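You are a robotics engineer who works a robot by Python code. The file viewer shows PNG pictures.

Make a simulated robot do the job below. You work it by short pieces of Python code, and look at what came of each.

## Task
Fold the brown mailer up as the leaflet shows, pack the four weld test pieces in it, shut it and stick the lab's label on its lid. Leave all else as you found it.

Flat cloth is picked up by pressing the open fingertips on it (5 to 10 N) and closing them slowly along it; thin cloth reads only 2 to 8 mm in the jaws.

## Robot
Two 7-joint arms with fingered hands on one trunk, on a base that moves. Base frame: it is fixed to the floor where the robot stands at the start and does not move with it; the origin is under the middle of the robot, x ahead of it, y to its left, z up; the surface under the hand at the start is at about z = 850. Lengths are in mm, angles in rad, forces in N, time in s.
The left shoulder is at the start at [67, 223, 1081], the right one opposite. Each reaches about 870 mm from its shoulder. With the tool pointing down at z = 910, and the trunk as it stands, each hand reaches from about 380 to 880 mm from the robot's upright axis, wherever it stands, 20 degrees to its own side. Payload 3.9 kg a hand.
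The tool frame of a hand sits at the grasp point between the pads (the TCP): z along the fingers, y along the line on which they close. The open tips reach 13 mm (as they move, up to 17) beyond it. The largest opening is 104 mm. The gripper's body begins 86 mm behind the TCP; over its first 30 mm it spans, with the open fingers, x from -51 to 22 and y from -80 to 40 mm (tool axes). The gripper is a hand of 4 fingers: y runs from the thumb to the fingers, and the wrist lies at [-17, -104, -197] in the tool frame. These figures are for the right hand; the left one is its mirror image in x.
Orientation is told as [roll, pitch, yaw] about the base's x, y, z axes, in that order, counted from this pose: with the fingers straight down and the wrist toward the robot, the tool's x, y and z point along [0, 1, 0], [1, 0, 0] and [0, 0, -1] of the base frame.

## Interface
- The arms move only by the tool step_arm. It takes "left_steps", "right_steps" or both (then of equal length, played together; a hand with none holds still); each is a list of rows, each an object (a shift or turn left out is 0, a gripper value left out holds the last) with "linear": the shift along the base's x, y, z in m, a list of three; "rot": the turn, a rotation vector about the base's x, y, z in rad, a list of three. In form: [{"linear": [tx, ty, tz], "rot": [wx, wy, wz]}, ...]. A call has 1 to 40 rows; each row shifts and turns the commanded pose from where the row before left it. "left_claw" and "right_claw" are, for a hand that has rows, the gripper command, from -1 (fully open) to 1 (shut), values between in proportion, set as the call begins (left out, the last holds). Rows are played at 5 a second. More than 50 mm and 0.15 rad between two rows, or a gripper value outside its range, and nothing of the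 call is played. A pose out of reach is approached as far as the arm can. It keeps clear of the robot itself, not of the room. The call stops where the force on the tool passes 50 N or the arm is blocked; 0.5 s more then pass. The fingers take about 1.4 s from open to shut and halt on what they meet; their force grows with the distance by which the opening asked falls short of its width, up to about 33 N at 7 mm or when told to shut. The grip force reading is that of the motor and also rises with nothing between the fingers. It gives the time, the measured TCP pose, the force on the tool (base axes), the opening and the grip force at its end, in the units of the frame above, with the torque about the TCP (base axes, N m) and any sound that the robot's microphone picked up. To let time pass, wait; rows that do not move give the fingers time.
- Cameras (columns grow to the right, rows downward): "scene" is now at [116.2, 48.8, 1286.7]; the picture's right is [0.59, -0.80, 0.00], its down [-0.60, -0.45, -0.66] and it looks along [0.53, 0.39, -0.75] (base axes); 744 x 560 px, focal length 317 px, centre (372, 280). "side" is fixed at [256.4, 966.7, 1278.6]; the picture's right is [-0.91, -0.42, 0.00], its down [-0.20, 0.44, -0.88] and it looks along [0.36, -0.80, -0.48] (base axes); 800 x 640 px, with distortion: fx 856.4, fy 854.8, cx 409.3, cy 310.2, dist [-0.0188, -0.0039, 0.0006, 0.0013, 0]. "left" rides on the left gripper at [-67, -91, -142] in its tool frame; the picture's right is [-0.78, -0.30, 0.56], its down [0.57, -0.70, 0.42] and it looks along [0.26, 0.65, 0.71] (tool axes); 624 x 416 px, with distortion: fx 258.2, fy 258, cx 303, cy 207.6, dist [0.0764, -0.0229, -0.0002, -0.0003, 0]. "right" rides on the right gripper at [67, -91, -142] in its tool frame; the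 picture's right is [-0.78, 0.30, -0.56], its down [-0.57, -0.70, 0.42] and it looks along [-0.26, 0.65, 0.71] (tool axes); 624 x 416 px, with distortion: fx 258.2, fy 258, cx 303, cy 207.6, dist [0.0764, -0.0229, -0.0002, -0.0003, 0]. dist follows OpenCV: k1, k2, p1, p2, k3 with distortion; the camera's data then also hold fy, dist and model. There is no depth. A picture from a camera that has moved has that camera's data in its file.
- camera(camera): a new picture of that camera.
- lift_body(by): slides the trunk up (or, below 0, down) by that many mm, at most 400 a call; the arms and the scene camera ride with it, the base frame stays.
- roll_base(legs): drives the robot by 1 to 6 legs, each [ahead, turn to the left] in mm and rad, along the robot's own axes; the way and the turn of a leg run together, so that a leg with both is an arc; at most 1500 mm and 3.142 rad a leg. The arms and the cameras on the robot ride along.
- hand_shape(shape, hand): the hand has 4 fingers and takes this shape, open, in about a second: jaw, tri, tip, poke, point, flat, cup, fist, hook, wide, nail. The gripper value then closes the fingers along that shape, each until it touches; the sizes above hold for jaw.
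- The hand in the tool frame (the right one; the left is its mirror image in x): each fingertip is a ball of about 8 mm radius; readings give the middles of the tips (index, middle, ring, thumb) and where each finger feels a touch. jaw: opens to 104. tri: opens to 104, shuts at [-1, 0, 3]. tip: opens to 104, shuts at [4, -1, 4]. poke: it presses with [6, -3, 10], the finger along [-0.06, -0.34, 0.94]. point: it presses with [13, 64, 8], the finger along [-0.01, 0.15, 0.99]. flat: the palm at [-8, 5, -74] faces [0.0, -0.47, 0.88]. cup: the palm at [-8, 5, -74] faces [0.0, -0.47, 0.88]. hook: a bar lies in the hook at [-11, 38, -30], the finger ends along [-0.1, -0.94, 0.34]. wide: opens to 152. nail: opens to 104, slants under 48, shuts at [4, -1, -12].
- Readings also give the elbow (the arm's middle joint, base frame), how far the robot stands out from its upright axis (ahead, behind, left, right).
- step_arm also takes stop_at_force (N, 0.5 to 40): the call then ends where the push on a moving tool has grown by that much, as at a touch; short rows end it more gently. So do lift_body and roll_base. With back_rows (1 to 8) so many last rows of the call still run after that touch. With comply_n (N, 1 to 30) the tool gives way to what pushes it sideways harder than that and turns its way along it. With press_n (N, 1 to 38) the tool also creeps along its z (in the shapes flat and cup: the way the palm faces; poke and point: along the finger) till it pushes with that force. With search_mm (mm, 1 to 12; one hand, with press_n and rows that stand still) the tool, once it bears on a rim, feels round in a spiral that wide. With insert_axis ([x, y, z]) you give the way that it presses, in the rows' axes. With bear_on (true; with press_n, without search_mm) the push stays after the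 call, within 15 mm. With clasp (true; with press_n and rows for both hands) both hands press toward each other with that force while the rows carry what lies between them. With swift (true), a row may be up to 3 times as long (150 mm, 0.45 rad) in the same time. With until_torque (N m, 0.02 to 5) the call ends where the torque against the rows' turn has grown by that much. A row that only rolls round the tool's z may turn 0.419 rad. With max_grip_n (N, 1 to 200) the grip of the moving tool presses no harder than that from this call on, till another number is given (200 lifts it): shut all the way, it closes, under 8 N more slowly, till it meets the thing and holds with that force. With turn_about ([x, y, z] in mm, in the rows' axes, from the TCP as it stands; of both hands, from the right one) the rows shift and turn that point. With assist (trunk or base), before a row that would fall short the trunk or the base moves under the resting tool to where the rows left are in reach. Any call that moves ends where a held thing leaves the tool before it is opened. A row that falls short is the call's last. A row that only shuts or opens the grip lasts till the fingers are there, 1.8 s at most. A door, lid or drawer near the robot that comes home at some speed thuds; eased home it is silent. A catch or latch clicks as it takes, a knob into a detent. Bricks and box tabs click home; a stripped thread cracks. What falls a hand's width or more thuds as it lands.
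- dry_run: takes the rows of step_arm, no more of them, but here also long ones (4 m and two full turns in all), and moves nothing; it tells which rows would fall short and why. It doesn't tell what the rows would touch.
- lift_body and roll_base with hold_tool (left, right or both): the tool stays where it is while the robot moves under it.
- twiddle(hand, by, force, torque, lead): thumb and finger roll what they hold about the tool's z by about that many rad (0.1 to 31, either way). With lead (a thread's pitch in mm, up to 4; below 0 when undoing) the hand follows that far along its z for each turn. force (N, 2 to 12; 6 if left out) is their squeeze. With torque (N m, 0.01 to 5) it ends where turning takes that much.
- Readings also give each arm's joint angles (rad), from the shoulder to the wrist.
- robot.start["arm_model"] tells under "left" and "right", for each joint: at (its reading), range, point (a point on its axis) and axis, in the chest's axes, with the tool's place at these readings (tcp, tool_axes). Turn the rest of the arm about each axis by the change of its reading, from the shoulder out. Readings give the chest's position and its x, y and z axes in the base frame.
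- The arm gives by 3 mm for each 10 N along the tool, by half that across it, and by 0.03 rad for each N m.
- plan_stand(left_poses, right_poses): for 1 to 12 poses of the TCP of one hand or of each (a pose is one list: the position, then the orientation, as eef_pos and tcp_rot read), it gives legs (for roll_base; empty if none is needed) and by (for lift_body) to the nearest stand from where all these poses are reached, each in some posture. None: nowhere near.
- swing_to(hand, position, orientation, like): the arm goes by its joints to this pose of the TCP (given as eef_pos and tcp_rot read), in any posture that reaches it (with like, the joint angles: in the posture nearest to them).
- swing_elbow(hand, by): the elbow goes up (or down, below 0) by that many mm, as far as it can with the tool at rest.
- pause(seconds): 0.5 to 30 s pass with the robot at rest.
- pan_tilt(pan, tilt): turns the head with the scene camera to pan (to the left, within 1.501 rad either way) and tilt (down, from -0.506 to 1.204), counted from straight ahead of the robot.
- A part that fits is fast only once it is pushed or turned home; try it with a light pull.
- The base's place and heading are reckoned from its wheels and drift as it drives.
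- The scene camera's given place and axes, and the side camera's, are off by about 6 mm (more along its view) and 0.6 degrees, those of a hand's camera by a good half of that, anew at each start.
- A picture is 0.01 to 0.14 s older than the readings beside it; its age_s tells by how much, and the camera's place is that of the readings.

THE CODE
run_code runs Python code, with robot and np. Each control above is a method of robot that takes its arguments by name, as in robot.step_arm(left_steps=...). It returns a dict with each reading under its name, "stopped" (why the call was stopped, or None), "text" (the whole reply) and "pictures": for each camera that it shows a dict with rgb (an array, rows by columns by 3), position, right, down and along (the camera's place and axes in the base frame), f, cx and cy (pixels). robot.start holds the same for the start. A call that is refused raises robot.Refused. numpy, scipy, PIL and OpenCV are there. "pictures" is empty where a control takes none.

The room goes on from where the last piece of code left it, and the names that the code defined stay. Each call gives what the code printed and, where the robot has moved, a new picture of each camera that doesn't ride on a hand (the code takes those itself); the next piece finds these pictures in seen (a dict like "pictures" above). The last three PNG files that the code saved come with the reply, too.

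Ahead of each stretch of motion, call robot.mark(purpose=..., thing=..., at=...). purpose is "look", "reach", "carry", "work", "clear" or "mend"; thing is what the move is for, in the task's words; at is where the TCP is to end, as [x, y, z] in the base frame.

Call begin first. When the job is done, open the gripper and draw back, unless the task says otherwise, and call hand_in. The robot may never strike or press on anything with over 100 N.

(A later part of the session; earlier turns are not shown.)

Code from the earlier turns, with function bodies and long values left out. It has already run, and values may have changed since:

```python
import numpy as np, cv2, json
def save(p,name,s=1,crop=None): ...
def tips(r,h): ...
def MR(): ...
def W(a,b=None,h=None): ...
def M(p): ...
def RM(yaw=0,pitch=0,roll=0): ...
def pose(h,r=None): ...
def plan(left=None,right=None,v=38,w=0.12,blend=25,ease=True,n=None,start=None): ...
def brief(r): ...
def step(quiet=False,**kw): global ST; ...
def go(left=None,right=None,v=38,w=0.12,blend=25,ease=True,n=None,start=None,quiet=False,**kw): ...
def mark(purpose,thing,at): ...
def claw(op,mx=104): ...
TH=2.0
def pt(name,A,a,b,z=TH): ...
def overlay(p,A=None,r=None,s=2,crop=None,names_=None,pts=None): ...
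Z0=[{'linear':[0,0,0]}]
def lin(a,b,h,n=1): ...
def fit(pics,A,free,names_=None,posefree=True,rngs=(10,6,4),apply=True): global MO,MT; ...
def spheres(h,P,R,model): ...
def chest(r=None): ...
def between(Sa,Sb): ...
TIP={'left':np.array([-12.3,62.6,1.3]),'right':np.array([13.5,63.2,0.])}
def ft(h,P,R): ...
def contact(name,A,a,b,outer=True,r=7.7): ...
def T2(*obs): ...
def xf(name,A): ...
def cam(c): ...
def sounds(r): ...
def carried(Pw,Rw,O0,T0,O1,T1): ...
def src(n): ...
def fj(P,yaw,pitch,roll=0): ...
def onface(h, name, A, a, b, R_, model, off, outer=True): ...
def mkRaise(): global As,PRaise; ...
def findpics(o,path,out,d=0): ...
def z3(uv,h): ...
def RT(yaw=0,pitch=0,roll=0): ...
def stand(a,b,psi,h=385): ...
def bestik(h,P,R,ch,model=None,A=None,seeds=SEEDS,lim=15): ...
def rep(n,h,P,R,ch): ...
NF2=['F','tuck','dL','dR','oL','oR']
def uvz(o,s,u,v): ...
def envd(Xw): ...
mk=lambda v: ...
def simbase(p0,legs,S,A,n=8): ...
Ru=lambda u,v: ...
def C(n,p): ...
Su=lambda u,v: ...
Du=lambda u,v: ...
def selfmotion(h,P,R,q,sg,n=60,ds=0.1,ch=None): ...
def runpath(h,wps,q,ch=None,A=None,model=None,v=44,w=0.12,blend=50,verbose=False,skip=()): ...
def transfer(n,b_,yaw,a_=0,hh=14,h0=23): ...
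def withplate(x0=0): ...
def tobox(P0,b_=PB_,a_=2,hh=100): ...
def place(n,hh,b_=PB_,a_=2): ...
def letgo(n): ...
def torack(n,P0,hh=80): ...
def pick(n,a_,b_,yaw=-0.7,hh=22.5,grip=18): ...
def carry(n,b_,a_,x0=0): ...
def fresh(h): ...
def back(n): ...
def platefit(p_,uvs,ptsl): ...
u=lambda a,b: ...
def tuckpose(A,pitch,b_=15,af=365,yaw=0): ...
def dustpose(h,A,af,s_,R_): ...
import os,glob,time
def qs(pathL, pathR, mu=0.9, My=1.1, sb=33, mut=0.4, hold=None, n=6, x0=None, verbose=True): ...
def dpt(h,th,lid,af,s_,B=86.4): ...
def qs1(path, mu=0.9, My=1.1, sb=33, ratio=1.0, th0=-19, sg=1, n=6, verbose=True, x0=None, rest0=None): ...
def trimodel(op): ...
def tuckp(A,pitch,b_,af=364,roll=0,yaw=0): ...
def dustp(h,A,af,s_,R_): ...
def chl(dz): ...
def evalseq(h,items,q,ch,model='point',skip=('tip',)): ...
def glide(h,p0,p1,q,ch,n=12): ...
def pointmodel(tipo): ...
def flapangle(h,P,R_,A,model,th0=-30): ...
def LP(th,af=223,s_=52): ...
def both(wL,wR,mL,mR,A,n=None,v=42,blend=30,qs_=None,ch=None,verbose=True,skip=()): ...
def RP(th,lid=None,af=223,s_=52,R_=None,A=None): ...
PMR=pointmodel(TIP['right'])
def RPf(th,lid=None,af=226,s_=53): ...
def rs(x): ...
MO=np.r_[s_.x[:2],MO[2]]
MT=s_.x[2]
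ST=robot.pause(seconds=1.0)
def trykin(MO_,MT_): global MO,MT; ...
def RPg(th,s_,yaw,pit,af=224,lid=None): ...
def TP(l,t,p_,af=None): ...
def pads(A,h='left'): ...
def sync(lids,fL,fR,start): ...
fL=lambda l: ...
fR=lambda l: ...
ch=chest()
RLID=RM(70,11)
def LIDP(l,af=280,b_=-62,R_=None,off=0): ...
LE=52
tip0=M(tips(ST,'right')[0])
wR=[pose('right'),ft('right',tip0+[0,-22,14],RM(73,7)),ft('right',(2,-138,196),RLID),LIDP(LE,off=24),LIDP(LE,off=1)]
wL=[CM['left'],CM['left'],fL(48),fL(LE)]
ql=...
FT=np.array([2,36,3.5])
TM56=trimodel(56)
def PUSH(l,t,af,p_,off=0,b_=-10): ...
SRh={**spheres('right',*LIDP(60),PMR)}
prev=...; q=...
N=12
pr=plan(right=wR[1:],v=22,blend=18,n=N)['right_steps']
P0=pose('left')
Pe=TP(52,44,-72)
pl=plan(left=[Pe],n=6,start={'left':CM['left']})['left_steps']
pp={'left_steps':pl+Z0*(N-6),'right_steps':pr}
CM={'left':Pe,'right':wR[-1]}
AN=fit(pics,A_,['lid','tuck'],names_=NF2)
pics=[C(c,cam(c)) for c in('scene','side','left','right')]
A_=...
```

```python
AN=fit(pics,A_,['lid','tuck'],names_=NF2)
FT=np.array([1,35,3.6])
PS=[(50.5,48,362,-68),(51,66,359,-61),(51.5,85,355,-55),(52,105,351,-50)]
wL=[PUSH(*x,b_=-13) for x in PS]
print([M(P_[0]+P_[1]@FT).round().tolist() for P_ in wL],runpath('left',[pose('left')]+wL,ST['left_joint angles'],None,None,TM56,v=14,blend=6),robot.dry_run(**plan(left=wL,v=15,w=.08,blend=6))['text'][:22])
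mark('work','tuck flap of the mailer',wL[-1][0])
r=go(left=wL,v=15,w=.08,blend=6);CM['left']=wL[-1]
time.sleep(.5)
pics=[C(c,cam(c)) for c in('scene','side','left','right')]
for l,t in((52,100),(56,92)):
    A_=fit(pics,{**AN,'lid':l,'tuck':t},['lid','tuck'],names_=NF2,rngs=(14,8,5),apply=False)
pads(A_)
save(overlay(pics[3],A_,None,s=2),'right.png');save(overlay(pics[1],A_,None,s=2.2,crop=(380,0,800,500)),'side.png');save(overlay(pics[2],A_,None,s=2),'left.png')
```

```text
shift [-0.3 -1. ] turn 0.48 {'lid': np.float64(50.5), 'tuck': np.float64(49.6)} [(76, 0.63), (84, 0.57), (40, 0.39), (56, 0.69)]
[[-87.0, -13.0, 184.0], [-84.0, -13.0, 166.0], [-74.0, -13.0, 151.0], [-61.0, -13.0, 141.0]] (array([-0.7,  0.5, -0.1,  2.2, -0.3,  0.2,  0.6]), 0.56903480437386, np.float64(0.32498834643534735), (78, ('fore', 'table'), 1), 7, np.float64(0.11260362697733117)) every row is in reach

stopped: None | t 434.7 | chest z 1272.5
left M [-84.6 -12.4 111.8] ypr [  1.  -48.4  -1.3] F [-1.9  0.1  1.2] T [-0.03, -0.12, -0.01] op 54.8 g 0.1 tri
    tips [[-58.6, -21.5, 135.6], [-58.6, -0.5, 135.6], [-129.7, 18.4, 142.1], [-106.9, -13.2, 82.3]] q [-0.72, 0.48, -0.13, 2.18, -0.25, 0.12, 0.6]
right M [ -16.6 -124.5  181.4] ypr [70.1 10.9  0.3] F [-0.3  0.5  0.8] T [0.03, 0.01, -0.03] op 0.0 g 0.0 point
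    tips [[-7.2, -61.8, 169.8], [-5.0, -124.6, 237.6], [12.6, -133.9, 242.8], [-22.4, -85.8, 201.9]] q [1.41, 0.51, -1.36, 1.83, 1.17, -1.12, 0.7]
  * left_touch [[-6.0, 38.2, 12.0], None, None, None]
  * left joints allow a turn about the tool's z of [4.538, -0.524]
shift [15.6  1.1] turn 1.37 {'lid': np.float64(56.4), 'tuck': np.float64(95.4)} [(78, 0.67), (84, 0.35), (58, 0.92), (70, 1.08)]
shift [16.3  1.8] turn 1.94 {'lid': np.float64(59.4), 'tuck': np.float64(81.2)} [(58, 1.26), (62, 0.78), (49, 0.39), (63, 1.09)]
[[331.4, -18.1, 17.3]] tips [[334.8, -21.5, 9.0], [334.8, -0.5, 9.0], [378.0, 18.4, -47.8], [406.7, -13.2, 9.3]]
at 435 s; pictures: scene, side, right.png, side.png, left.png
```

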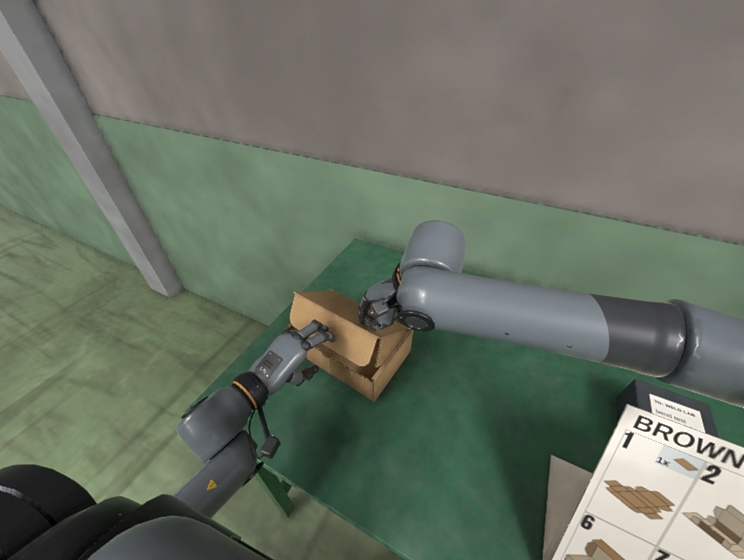

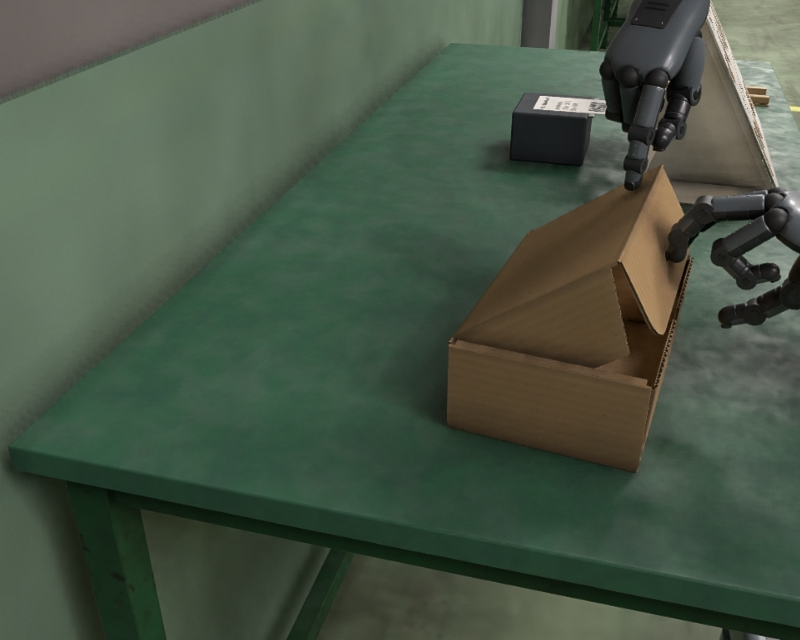

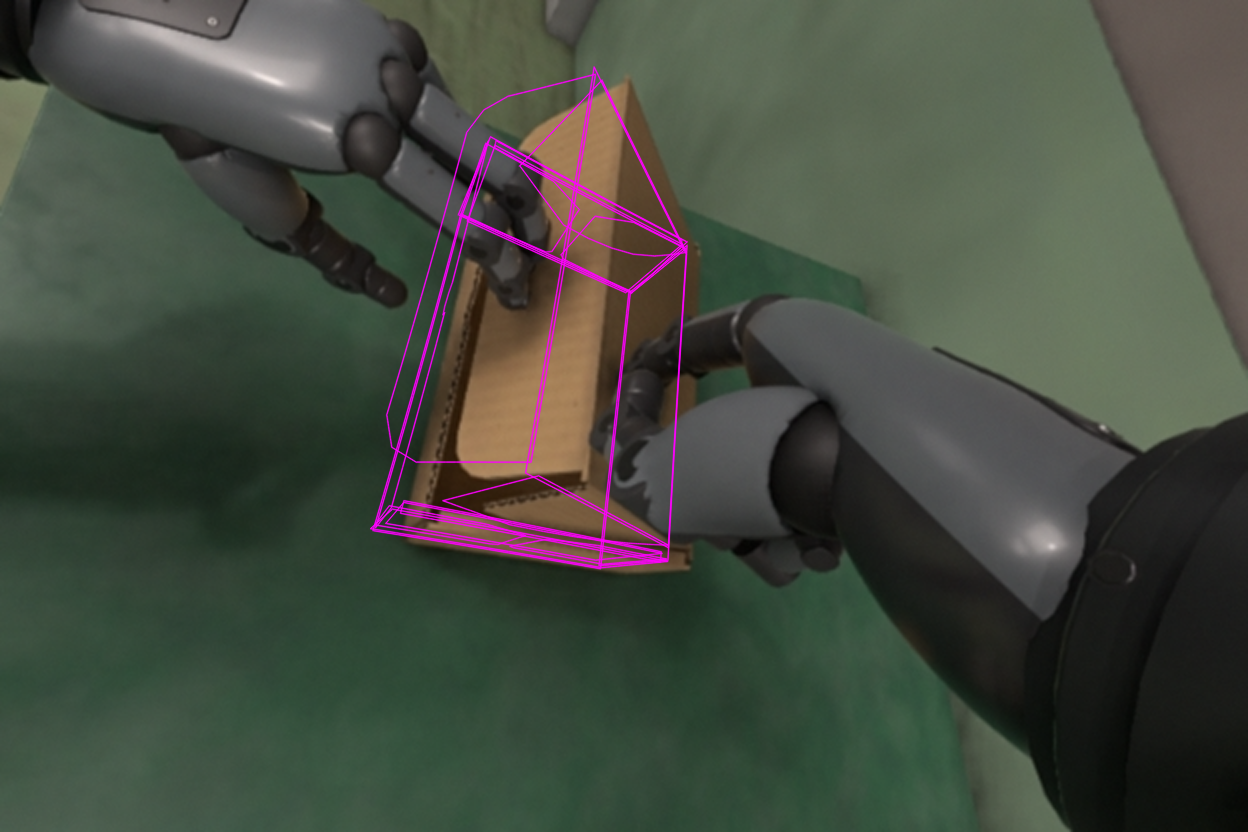

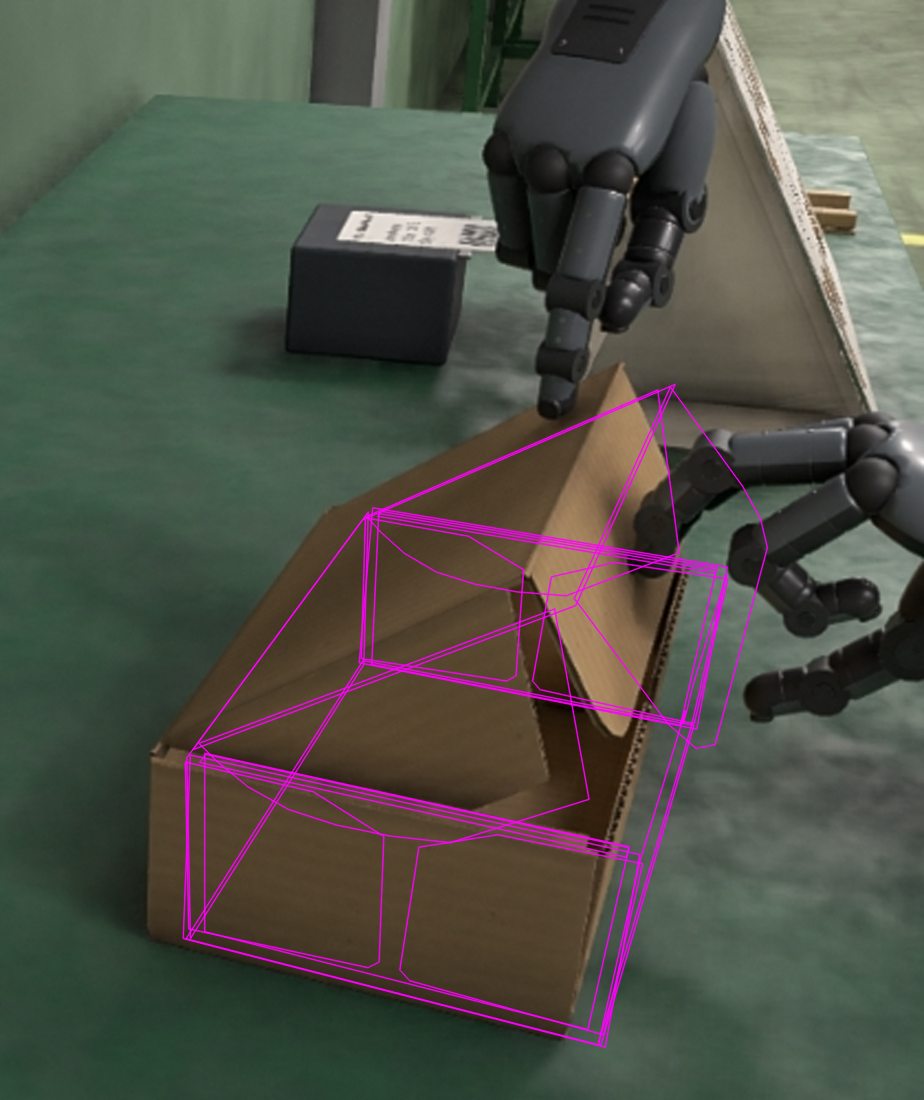

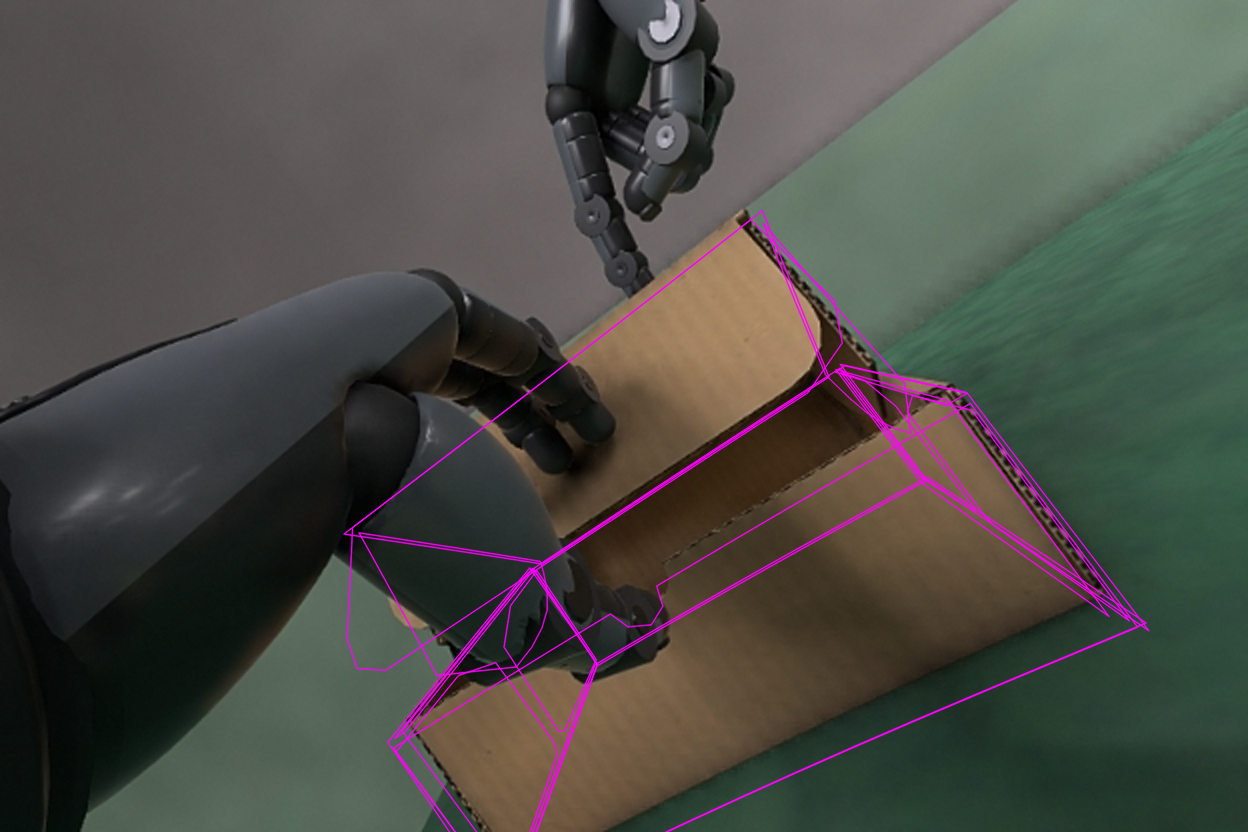

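```python
MO=MO+MR()@np.array([15.6,1.1,0]);MT+=np.radians(1.4)
AN=fit(pics,{**AN,'lid':55,'tuck':95},['lid','tuck'],names_=NF2,rngs=(10,6,4))
A3=fit(pics,AN,['F','B','lid','tuck'],names_=NF2,rngs=(6,4),apply=False)
pads(AN);brief(ST)
for A in(AN,A3): print('tuck tip',pt('tuck',A,378.5,0,0).round(1),'wall',pt('F',A,-154,30,TH).round(1),'rtip on lid',((M(tips(ST,'right')[0])-xf('lid',A)[1])@xf('lid',A)[0]).round(1))
save(overlay(pics[3],AN,None,s=2),'right.png');save(overlay(pics[1],AN,None,s=3.5,crop=(430,140,760,480)),'side.png');save(overlay(pics[2],AN,None,s=2),'left.png')
```

```text
shift [0.4 0.6] turn 0.19 {'lid': np.float64(56.5), 'tuck': np.float64(95.0)} [(73, 0.65), (87, 0.6), (51, 0.39), (55, 0.67)]
shift [-0.3 -0.4] turn -0.27 {'F': np.float64(89.2), 'B': np.float64(87.3), 'lid': np.float64(56.1), 'tuck': np.float64(95.6)} [(72, 0.74), (83, 0.21), (51, 0.41), (54, 0.62)]
[[350.3, -18.0, -2.5]] tips [[352.1, -21.2, -11.3], [351.8, -0.2, -10.8], [383.1, 20.6, -74.4], [422.6, -11.5, -24.5]]
stopped: None | t 434.7 | chest z 1272.5
left M [-100.9  -11.4  111.8] ypr [ -0.6 -48.4  -1.3] F [-1.9  0.1  1.2] T [-0.03, -0.12, -0.01] op 54.8 g 0.1 tri
    tips [[-75.2, -21.2, 135.6], [-74.6, -0.2, 135.6], [-145.2, 20.6, 142.1], [-123.3, -11.5, 82.3]] q [-0.72, 0.48, -0.13, 2.18, -0.25, 0.12, 0.6]
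right M [ -36.1 -125.3  181.4] ypr [68.5 10.9  0.3] F [-0.3  0.5  0.8] T [0.03, 0.01, -0.03] op 0.0 g 0.0 point
    tips [[-25.0, -62.9, 169.8], [-24.5, -125.8, 237.6], [-7.2, -135.5, 242.8], [-40.9, -86.4, 201.9]] q [1.41, 0.51, -1.36, 1.83, 1.17, -1.12, 0.7]
  * left_touch [[-6.0, 38.2, 12.0], None, None, None]
  * left joints allow a turn about the tool's z of [4.538, -0.524]
tuck tip [-79.4   0.  107.2] wall [-78.3  30.   78.5] rtip on lid [293.7 -62.9  -8.8]
tuck tip [-79.    0.  107.2] wall [-76.5  30.   78.5] rtip on lid [293.4 -62.9  -8.7]
at 435 s; pictures: right.png, side.png, left.png
```

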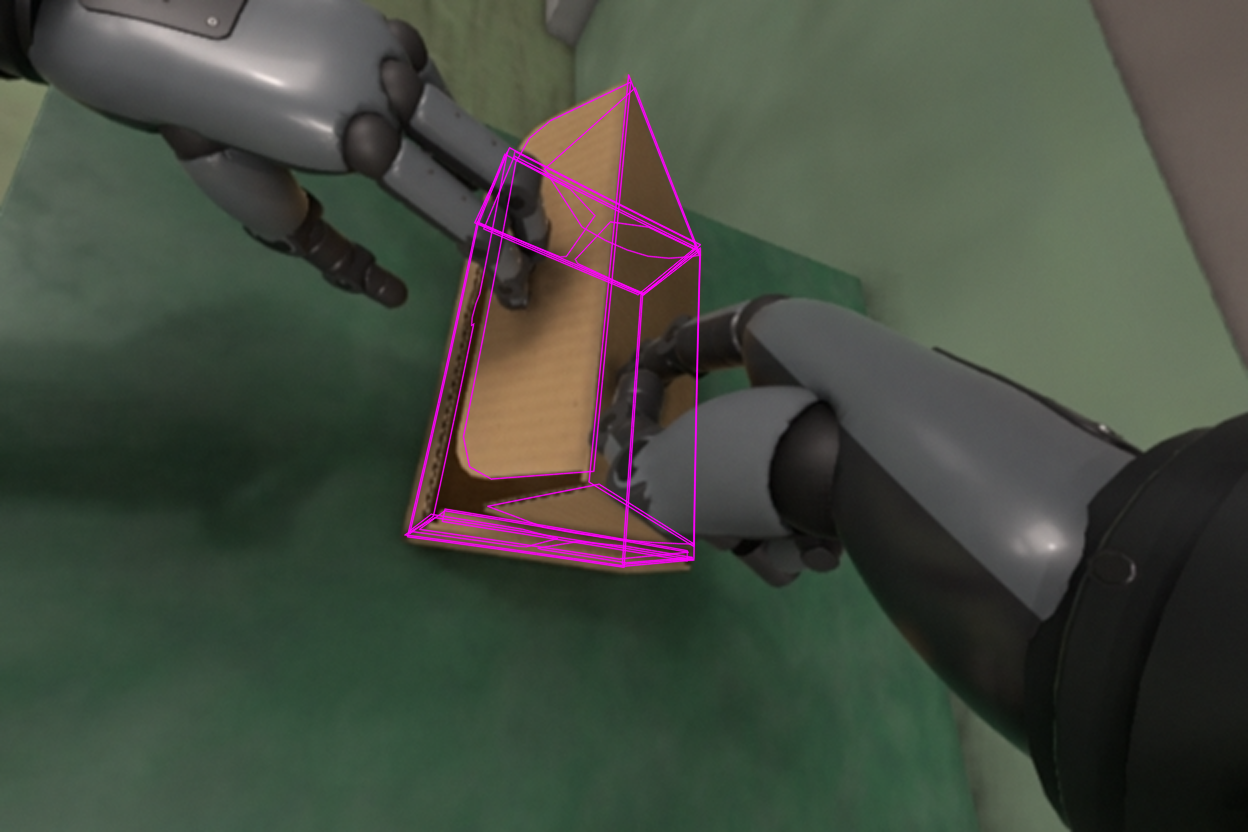

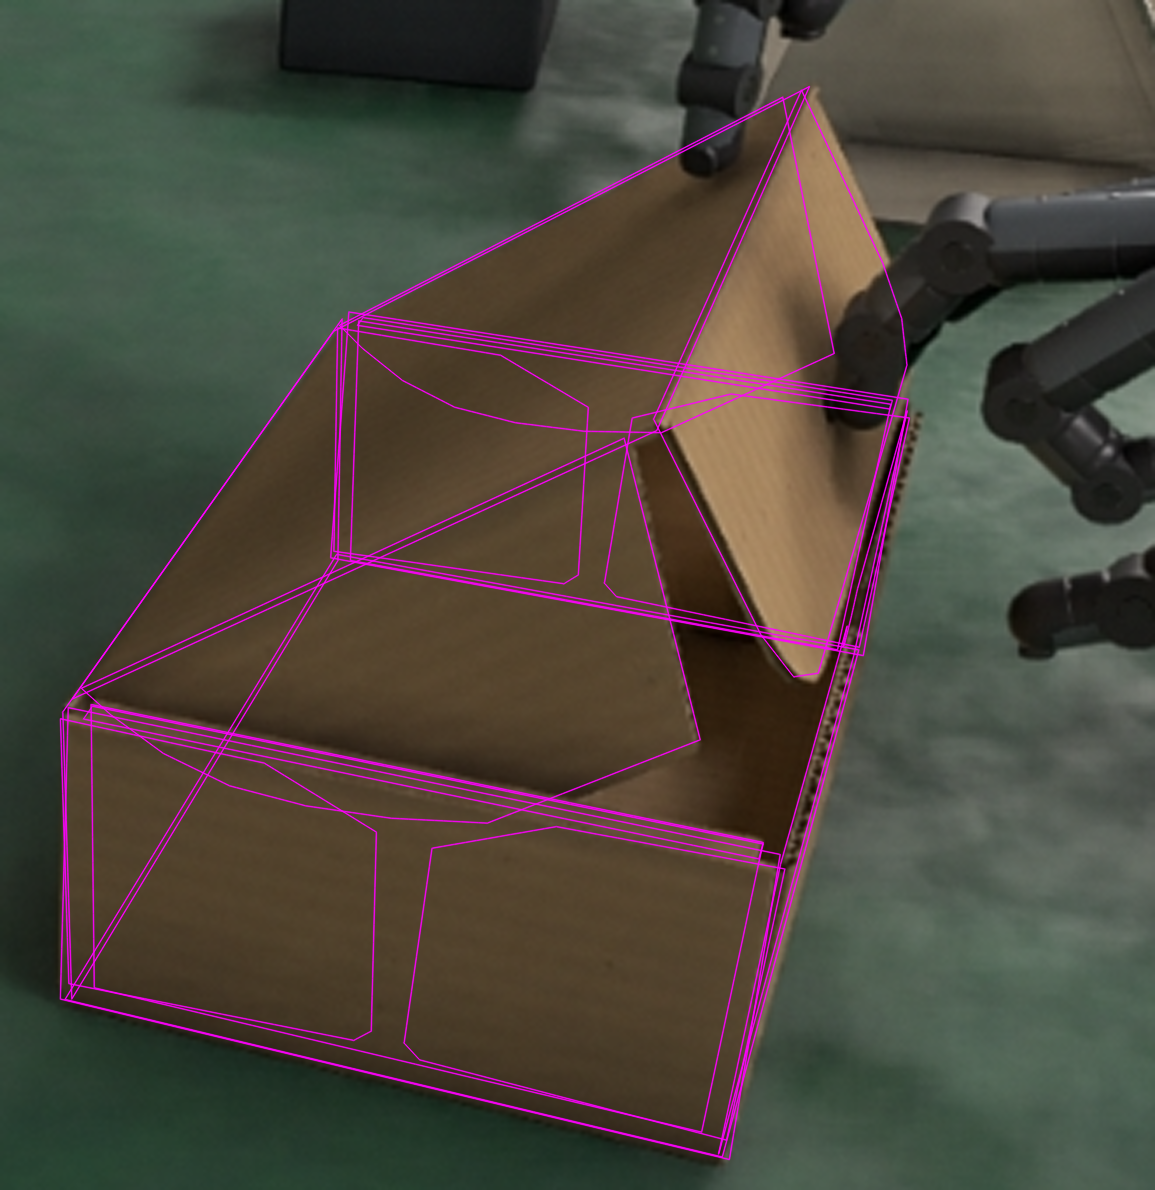

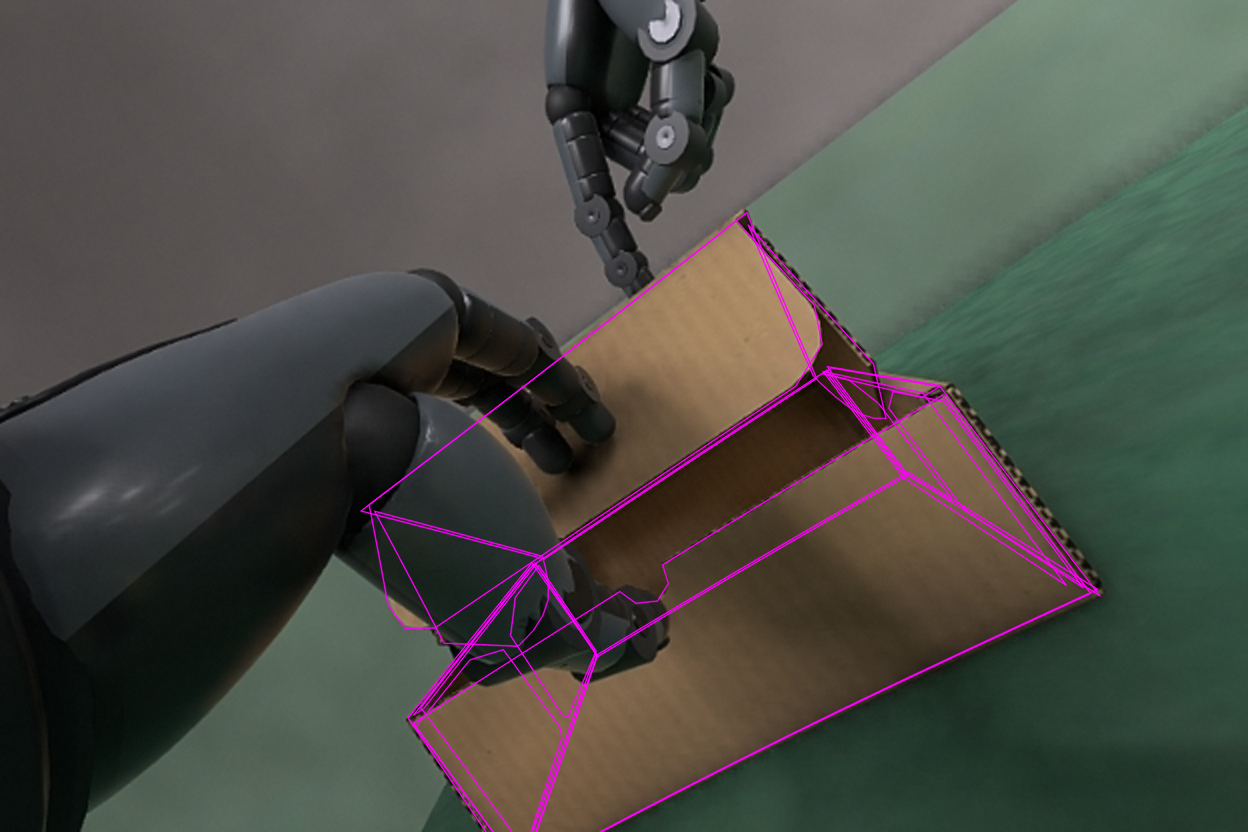

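```python
def PUSH2(l,t,af,p_=-50,b_=-10.5,r_=11.): R_=RM(0,p_);return (W(contact('tuck',{**AN,'lid':l,'tuck':t},af,b_,r=r_))-R_@FT,R_)
RLID=pose('right')[1]
seq=[(58,96.5,351.5),(59.5,99,350.5),(61,101.5,349.5),(62.5,104,348.5)]
fL2=lambda i: PUSH2(*seq[i],p_=-48.5);fR2=lambda i: LIDP(seq[i][0],af=292,b_=-63,off=0)
pp=sync(range(4),fL2,fR2,{'left':pose('left'),'right':pose('right')})
print([(np.array(x['linear'])@MR()*1000).round(1).tolist() for x in pp['left_steps']],[(np.array(x['linear'])@MR()*1000).round(1).tolist() for x in pp['right_steps']],robot.dry_run(**pp)['text'][:22])
mark('work','lid of the mailer',LIDP(93,af=292,b_=-63)[0])
r=step(left_steps=pp['left_steps']+Z0*2,right_steps=pp['right_steps']+Z0*2);CM={'left':fL2(3),'right':fR2(3)}
time.sleep(.3)
pics=[C(c,cam(c)) for c in('scene','side','left','right')]
AN=fit(pics,{**AN,'lid':62.5,'tuck':102},['lid','tuck'],names_=NF2,rngs=(14,8,5))
pads(AN);print('tuck tip',pt('tuck',AN,378.5,0,0).round(1),'wall',pt('F',AN,-154,30,TH).round(1),'rtip on lid',((M(tips(ST,'right')[0])-xf('lid',AN)[1])@xf('lid',AN)[0]).round(1))
save(pics[3],'right.png',s=4,crop=(160,30,400,310));save(overlay(pics[1],AN,None,s=3.5,crop=(430,140,760,480)),'side.png');save(overlay(pics[2],AN,None,s=2),'left.png')
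```

```text
[[-0.1, -0.1, -4.6], [0.7, 0.0, -4.5], [0.8, 0.0, -4.4], [0.9, -0.0, -4.2]] [[-1.4, 0.3, -3.8], [-2.2, 0.0, -2.8], [-2.1, -0.0, -2.9], [-2.1, 0.0, -2.9]] every row is in reach

stopped: None | t 436.0 | chest z 1272.6
left M [-99.3 -13.3  93.1] ypr [  0.4 -48.6  -0.3] F [-4.   0.7  2.9] T [-0.01, -0.15, -0.02] op 55.2 g 0.0 tri
    tips [[-73.4, -22.6, 116.9], [-72.8, -2.5, 117.4], [-144.6, 17.1, 123.6], [-121.5, -13.8, 63.5]] q [-0.71, 0.41, -0.15, 2.14, -0.27, 0.14, 0.55]
right M [ -45.2 -124.2  169.1] ypr [68.5 10.9  0.3] F [-0.4  0.   0.2] T [0.0, -0.02, -0.02] op 0.0 g 0.1 point
    tips [[-34.2, -61.8, 157.5], [-33.7, -124.6, 225.3], [-16.3, -134.3, 230.5], [-50.0, -85.3, 189.6]] q [1.39, 0.49, -1.38, 1.84, 1.13, -1.11, 0.72]
  * left_mean force [-3.48, -0.23, 2.1]
  * left_touch [[-6.8, 37.5, 11.8], None, None, None]
  * right_mean force [0.07, 0.12, -0.14]
  * left joints allow a turn about the tool's z of [4.363, -0.524]
  * right joints allow a turn about the tool's z of [2.094, -1.745]
shift [-0.6 -0.5] turn -0.17 {'lid': np.float64(61.7), 'tuck': np.float64(105.1)} [(66, 0.76), (81, 0.64), (48, 0.57), (60, 1.19)]
[[352.7, -19.6, -2.9]] tips [[351.6, -22.3, -11.4], [351.0, -2.2, -11.0], [365.1, 17.2, -81.7], [416.3, -13.6, -42.6]]
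tuck tip [-69.3   0.   87.9] wall [-78.3  30.   78.5] rtip on lid [292.9 -61.4  -6.4]
at 436 s; pictures: scene, side, right.png, side.png, left.png
```

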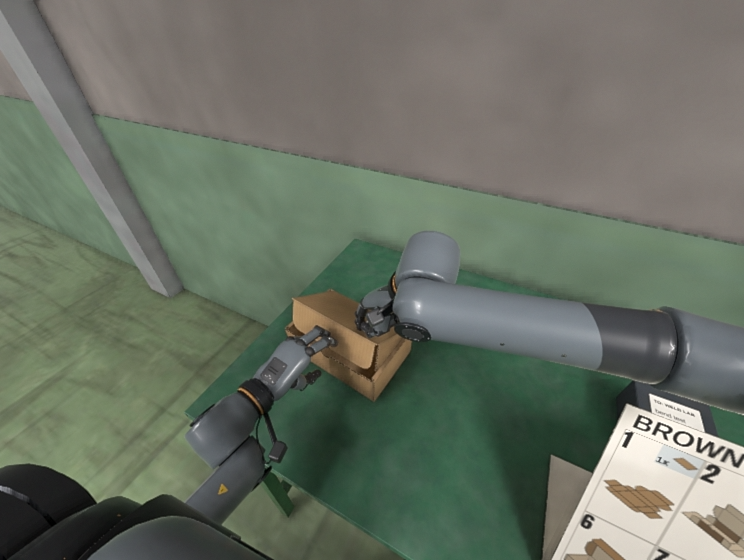

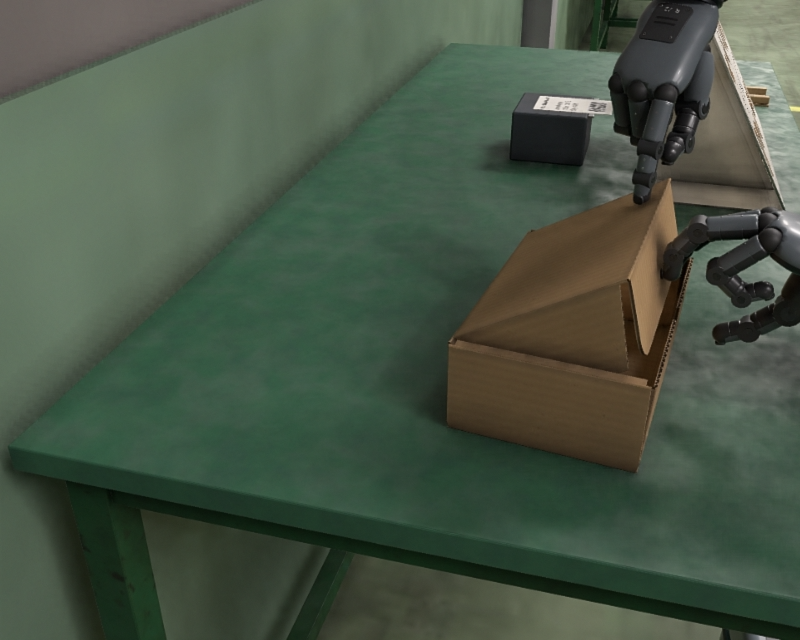

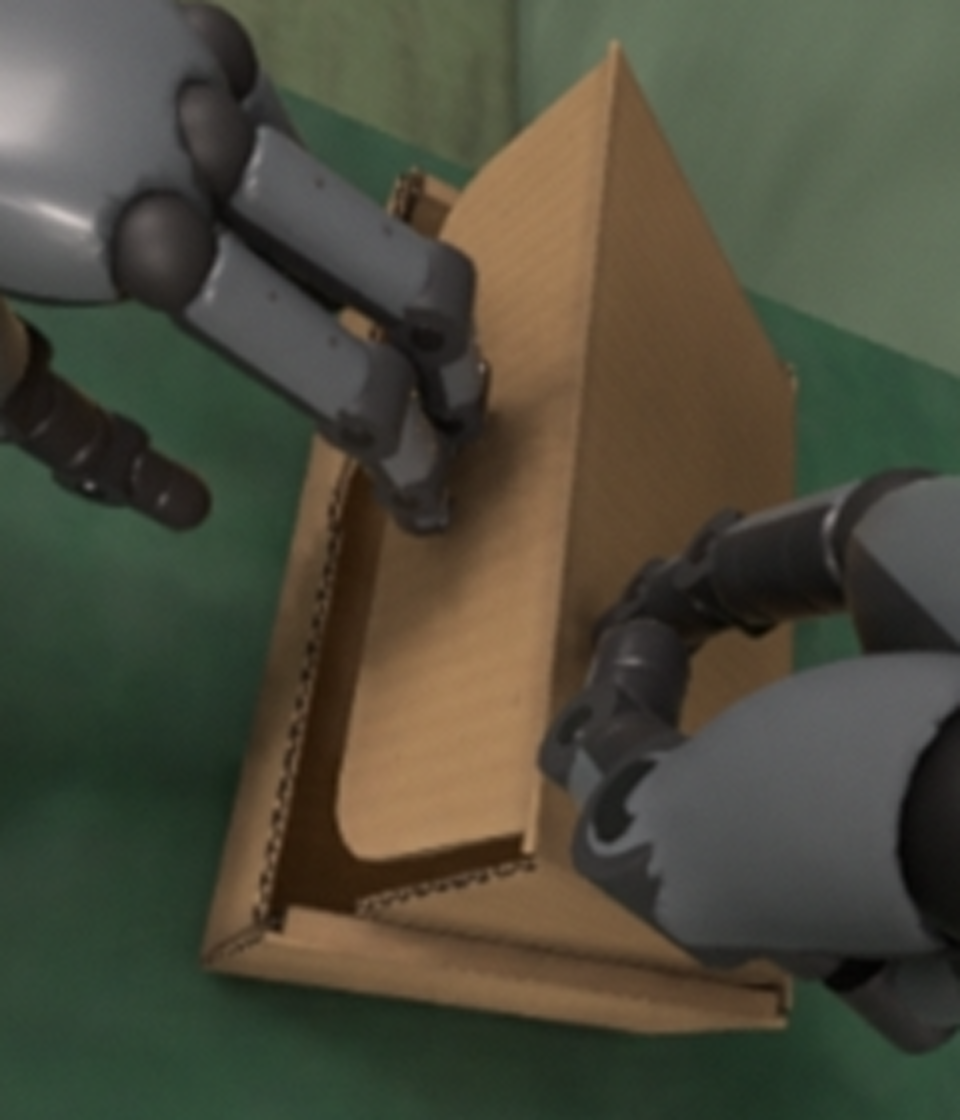

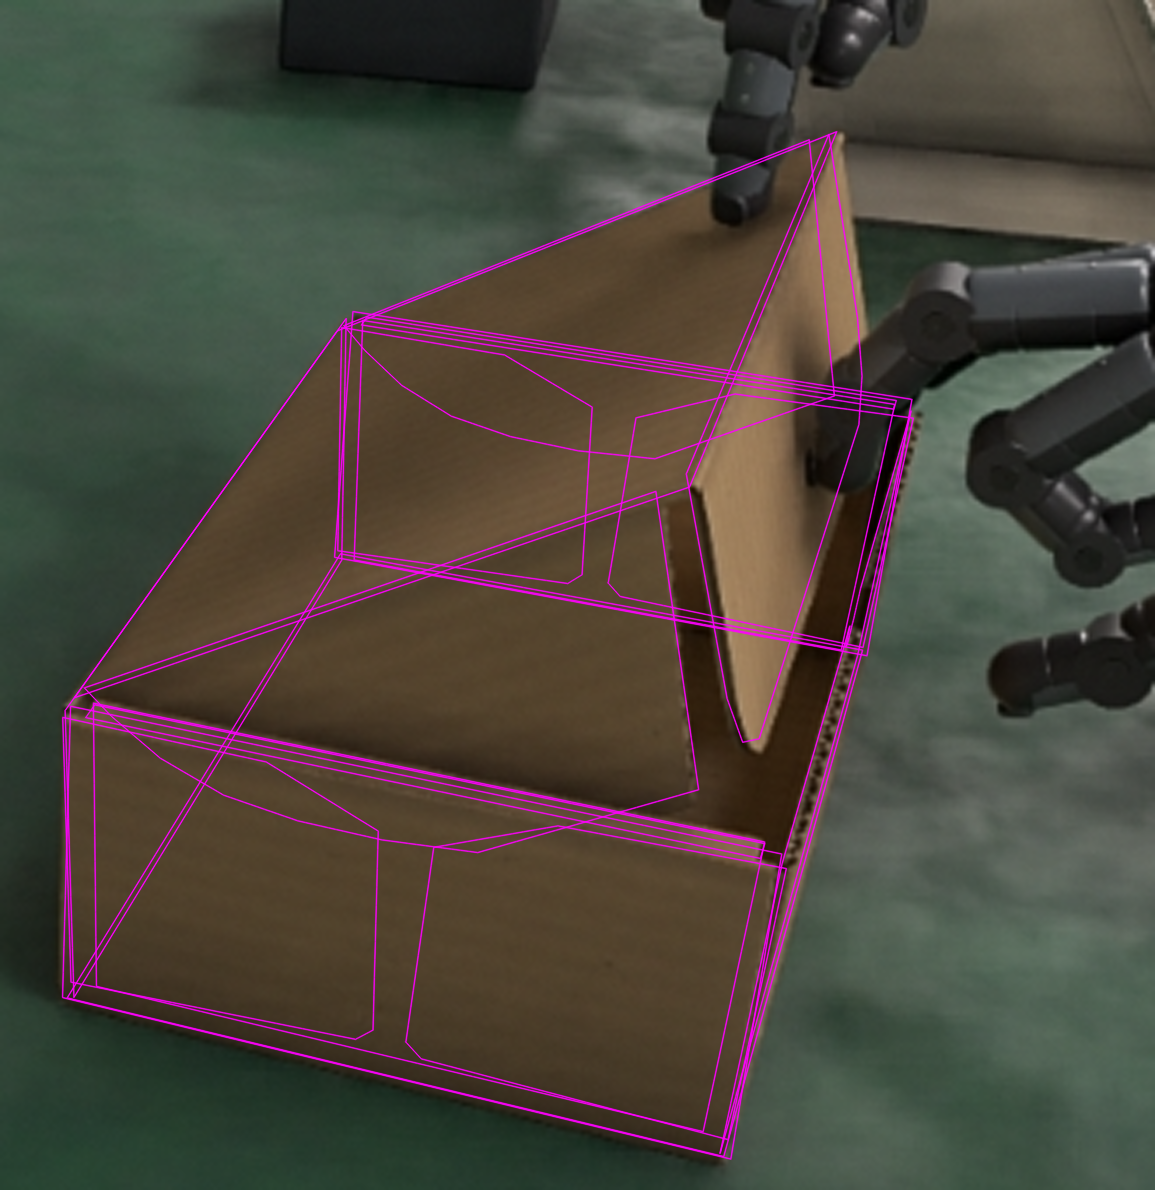

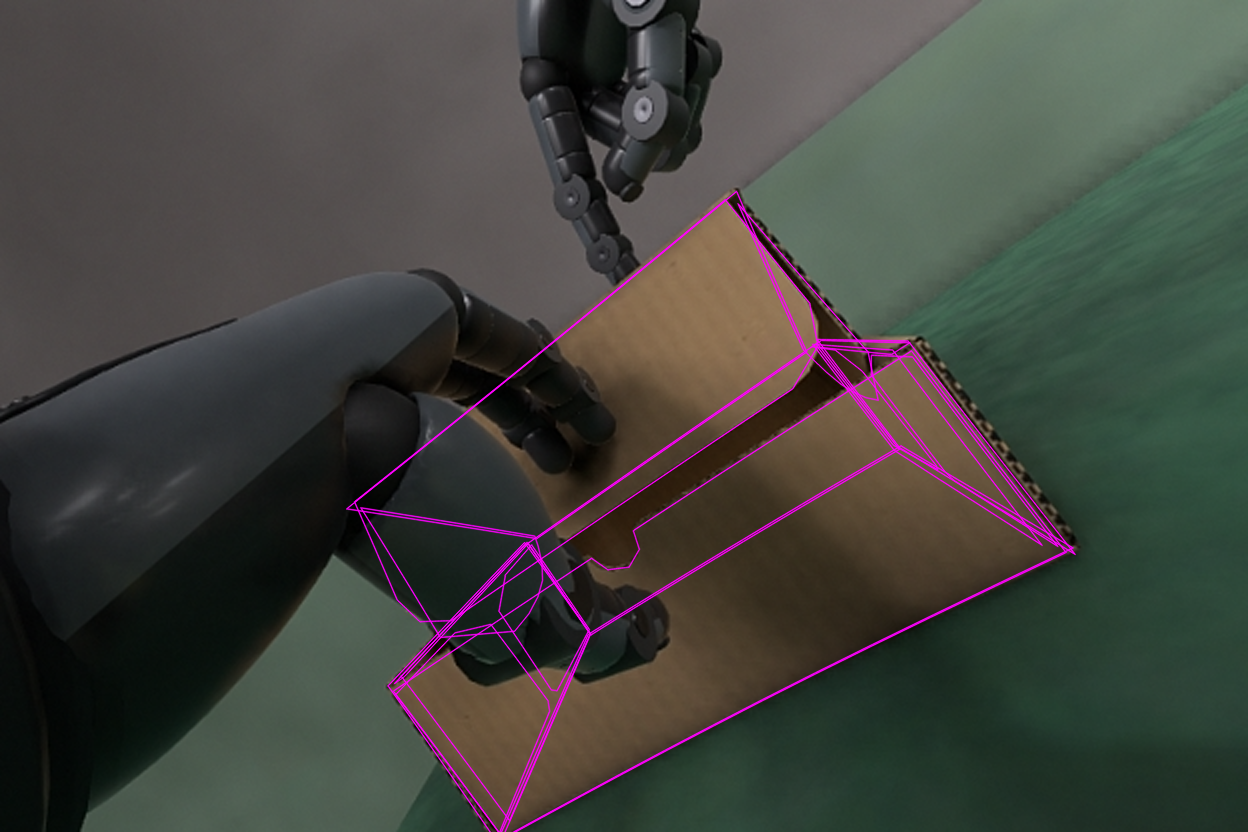

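```python
seq=[(63.5,105,351),(66,104.5,350),(68.5,104,349),(70.5,103,348)]
fL2=lambda i: PUSH2(*seq[i],p_=-48.5,b_=-12.3)
lr=[64.5,67,69.5,71.5,73,75,78,81,84]
fR2=lambda i: LIDP(lr[i],af=292,b_=-61.5,off=-1)
pl=sync(range(4),fL2,None,{'left':pose('left')})['left_steps']+lin(-5,0,1)+lin(-12,0,5)+lin(-16,0,9)+lin(-12,0,8)+lin(-5,0,3)
pr=sync(range(9),None,fR2,{'right':pose('right')})['right_steps']
print([(np.array(x['linear'])@MR()*1000).round(1).tolist() for x in pl[:4]],[(np.array(x['linear'])@MR()*1000).round(1).tolist() for x in pr],robot.dry_run(left_steps=pl,right_steps=pr)['text'][:22])
print(M(fL2(3)[0]+fL2(3)[1]@FT).round(),runpath('right',[pose('right'),fR2(4),fR2(8),LIDP(95,af=292,b_=-61.5)],ST['right_joint angles'],None,None,PMR,v=10))
r=step(left_steps=pl+Z0*2,right_steps=pr+Z0*2);CM={'right':fR2(8)};print(sounds() if 'sounds' in globals() and sounds.__code__.co_argcount==0 else '')
time.sleep(.3)
pics=[C(c,cam(c)) for c in('scene','side','left','right')]
A_=fit(pics,{**AN,'lid':84,'tuck':92},['lid'],names_=NF2,rngs=(10,6,4),apply=False)
save(pics[3],'right.png',s=2);save(overlay(pics[1],A_,None,s=3.5,crop=(430,140,760,480)),'side.png');save(pics[2],'left.png',s=2)
```

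```text
[[-0.7, -0.2, -4.5], [-1.4, -0.0, -5.6], [-1.2, -0.0, -5.7], [-1.2, -0.0, -4.2]] [[-2.5, 0.2, -5.1], [-3.0, 0.0, -5.2], [-2.8, -0.0, -5.3], [-2.1, 0.0, -4.3], [-1.5, 0.0, -3.3], [-1.8, 0.0, -4.4], [-2.4, 0.0, -6.8], [-2.1, -0.0, -6.9], [-1.7, 0.0, -7.0]] every row is in reach

[-77. -12.  97.] (array([ 1.3,  0.4, -1.5,  1.8,  1. , -1. ,  0.8]), 0.21310557068939784, np.float64(0.6669083574141057), (42, ('fore', 'leaflet'), 9), 10, np.float64(0.021595182521523704))
stopped: None | t 438.6 | chest z 1272.6
left M [-150.6  -13.4   97.1] ypr [ -0.3 -48.2   0.2] F [ 0.7  0.1 -0.3] T [-0.02, -0.01, 0.04] op 55.5 g 0.2 tri
    tips [[-123.9, -23.9, 121.3], [-124.0, -2.9, 121.2], [-195.5, 17.1, 128.1], [-173.7, -13.4, 68.0]] q [-0.89, 0.43, -0.11, 2.21, -0.26, 0.25, 0.54]
right M [ -63.  -123.   121.1] ypr [68.7 10.7  0.3] F [-0.4  0.8  2.6] T [0.14, 0.01, 0.02] op 0.0 g 0.0 point
    tips [[-52.9, -61.5, 108.8], [-51.5, -123.6, 177.3], [-34.2, -133.3, 182.5], [-67.9, -84.2, 141.8]] q [1.31, 0.46, -1.45, 1.85, 1.0, -1.06, 0.78]
  * left_mean force [0.06, -0.28, -0.08]
  * right_mean force [0.56, 0.66, 2.14]
  * right_touch [[17.7, 68.5, 6.8], None, None, None]
  * left joints allow a turn about the tool's z of [4.014, -0.524]
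  * right joints allow a turn about the tool's z of [2.094, -1.92]

shift [ 1.4 -0.2] turn 0.50 {'lid': np.float64(79.1)} [(52, 0.65), (68, 0.49), (17, 0.38), (51, 0.98)]
at 439 s; pictures: scene, side, right.png, side.png, left.png
```

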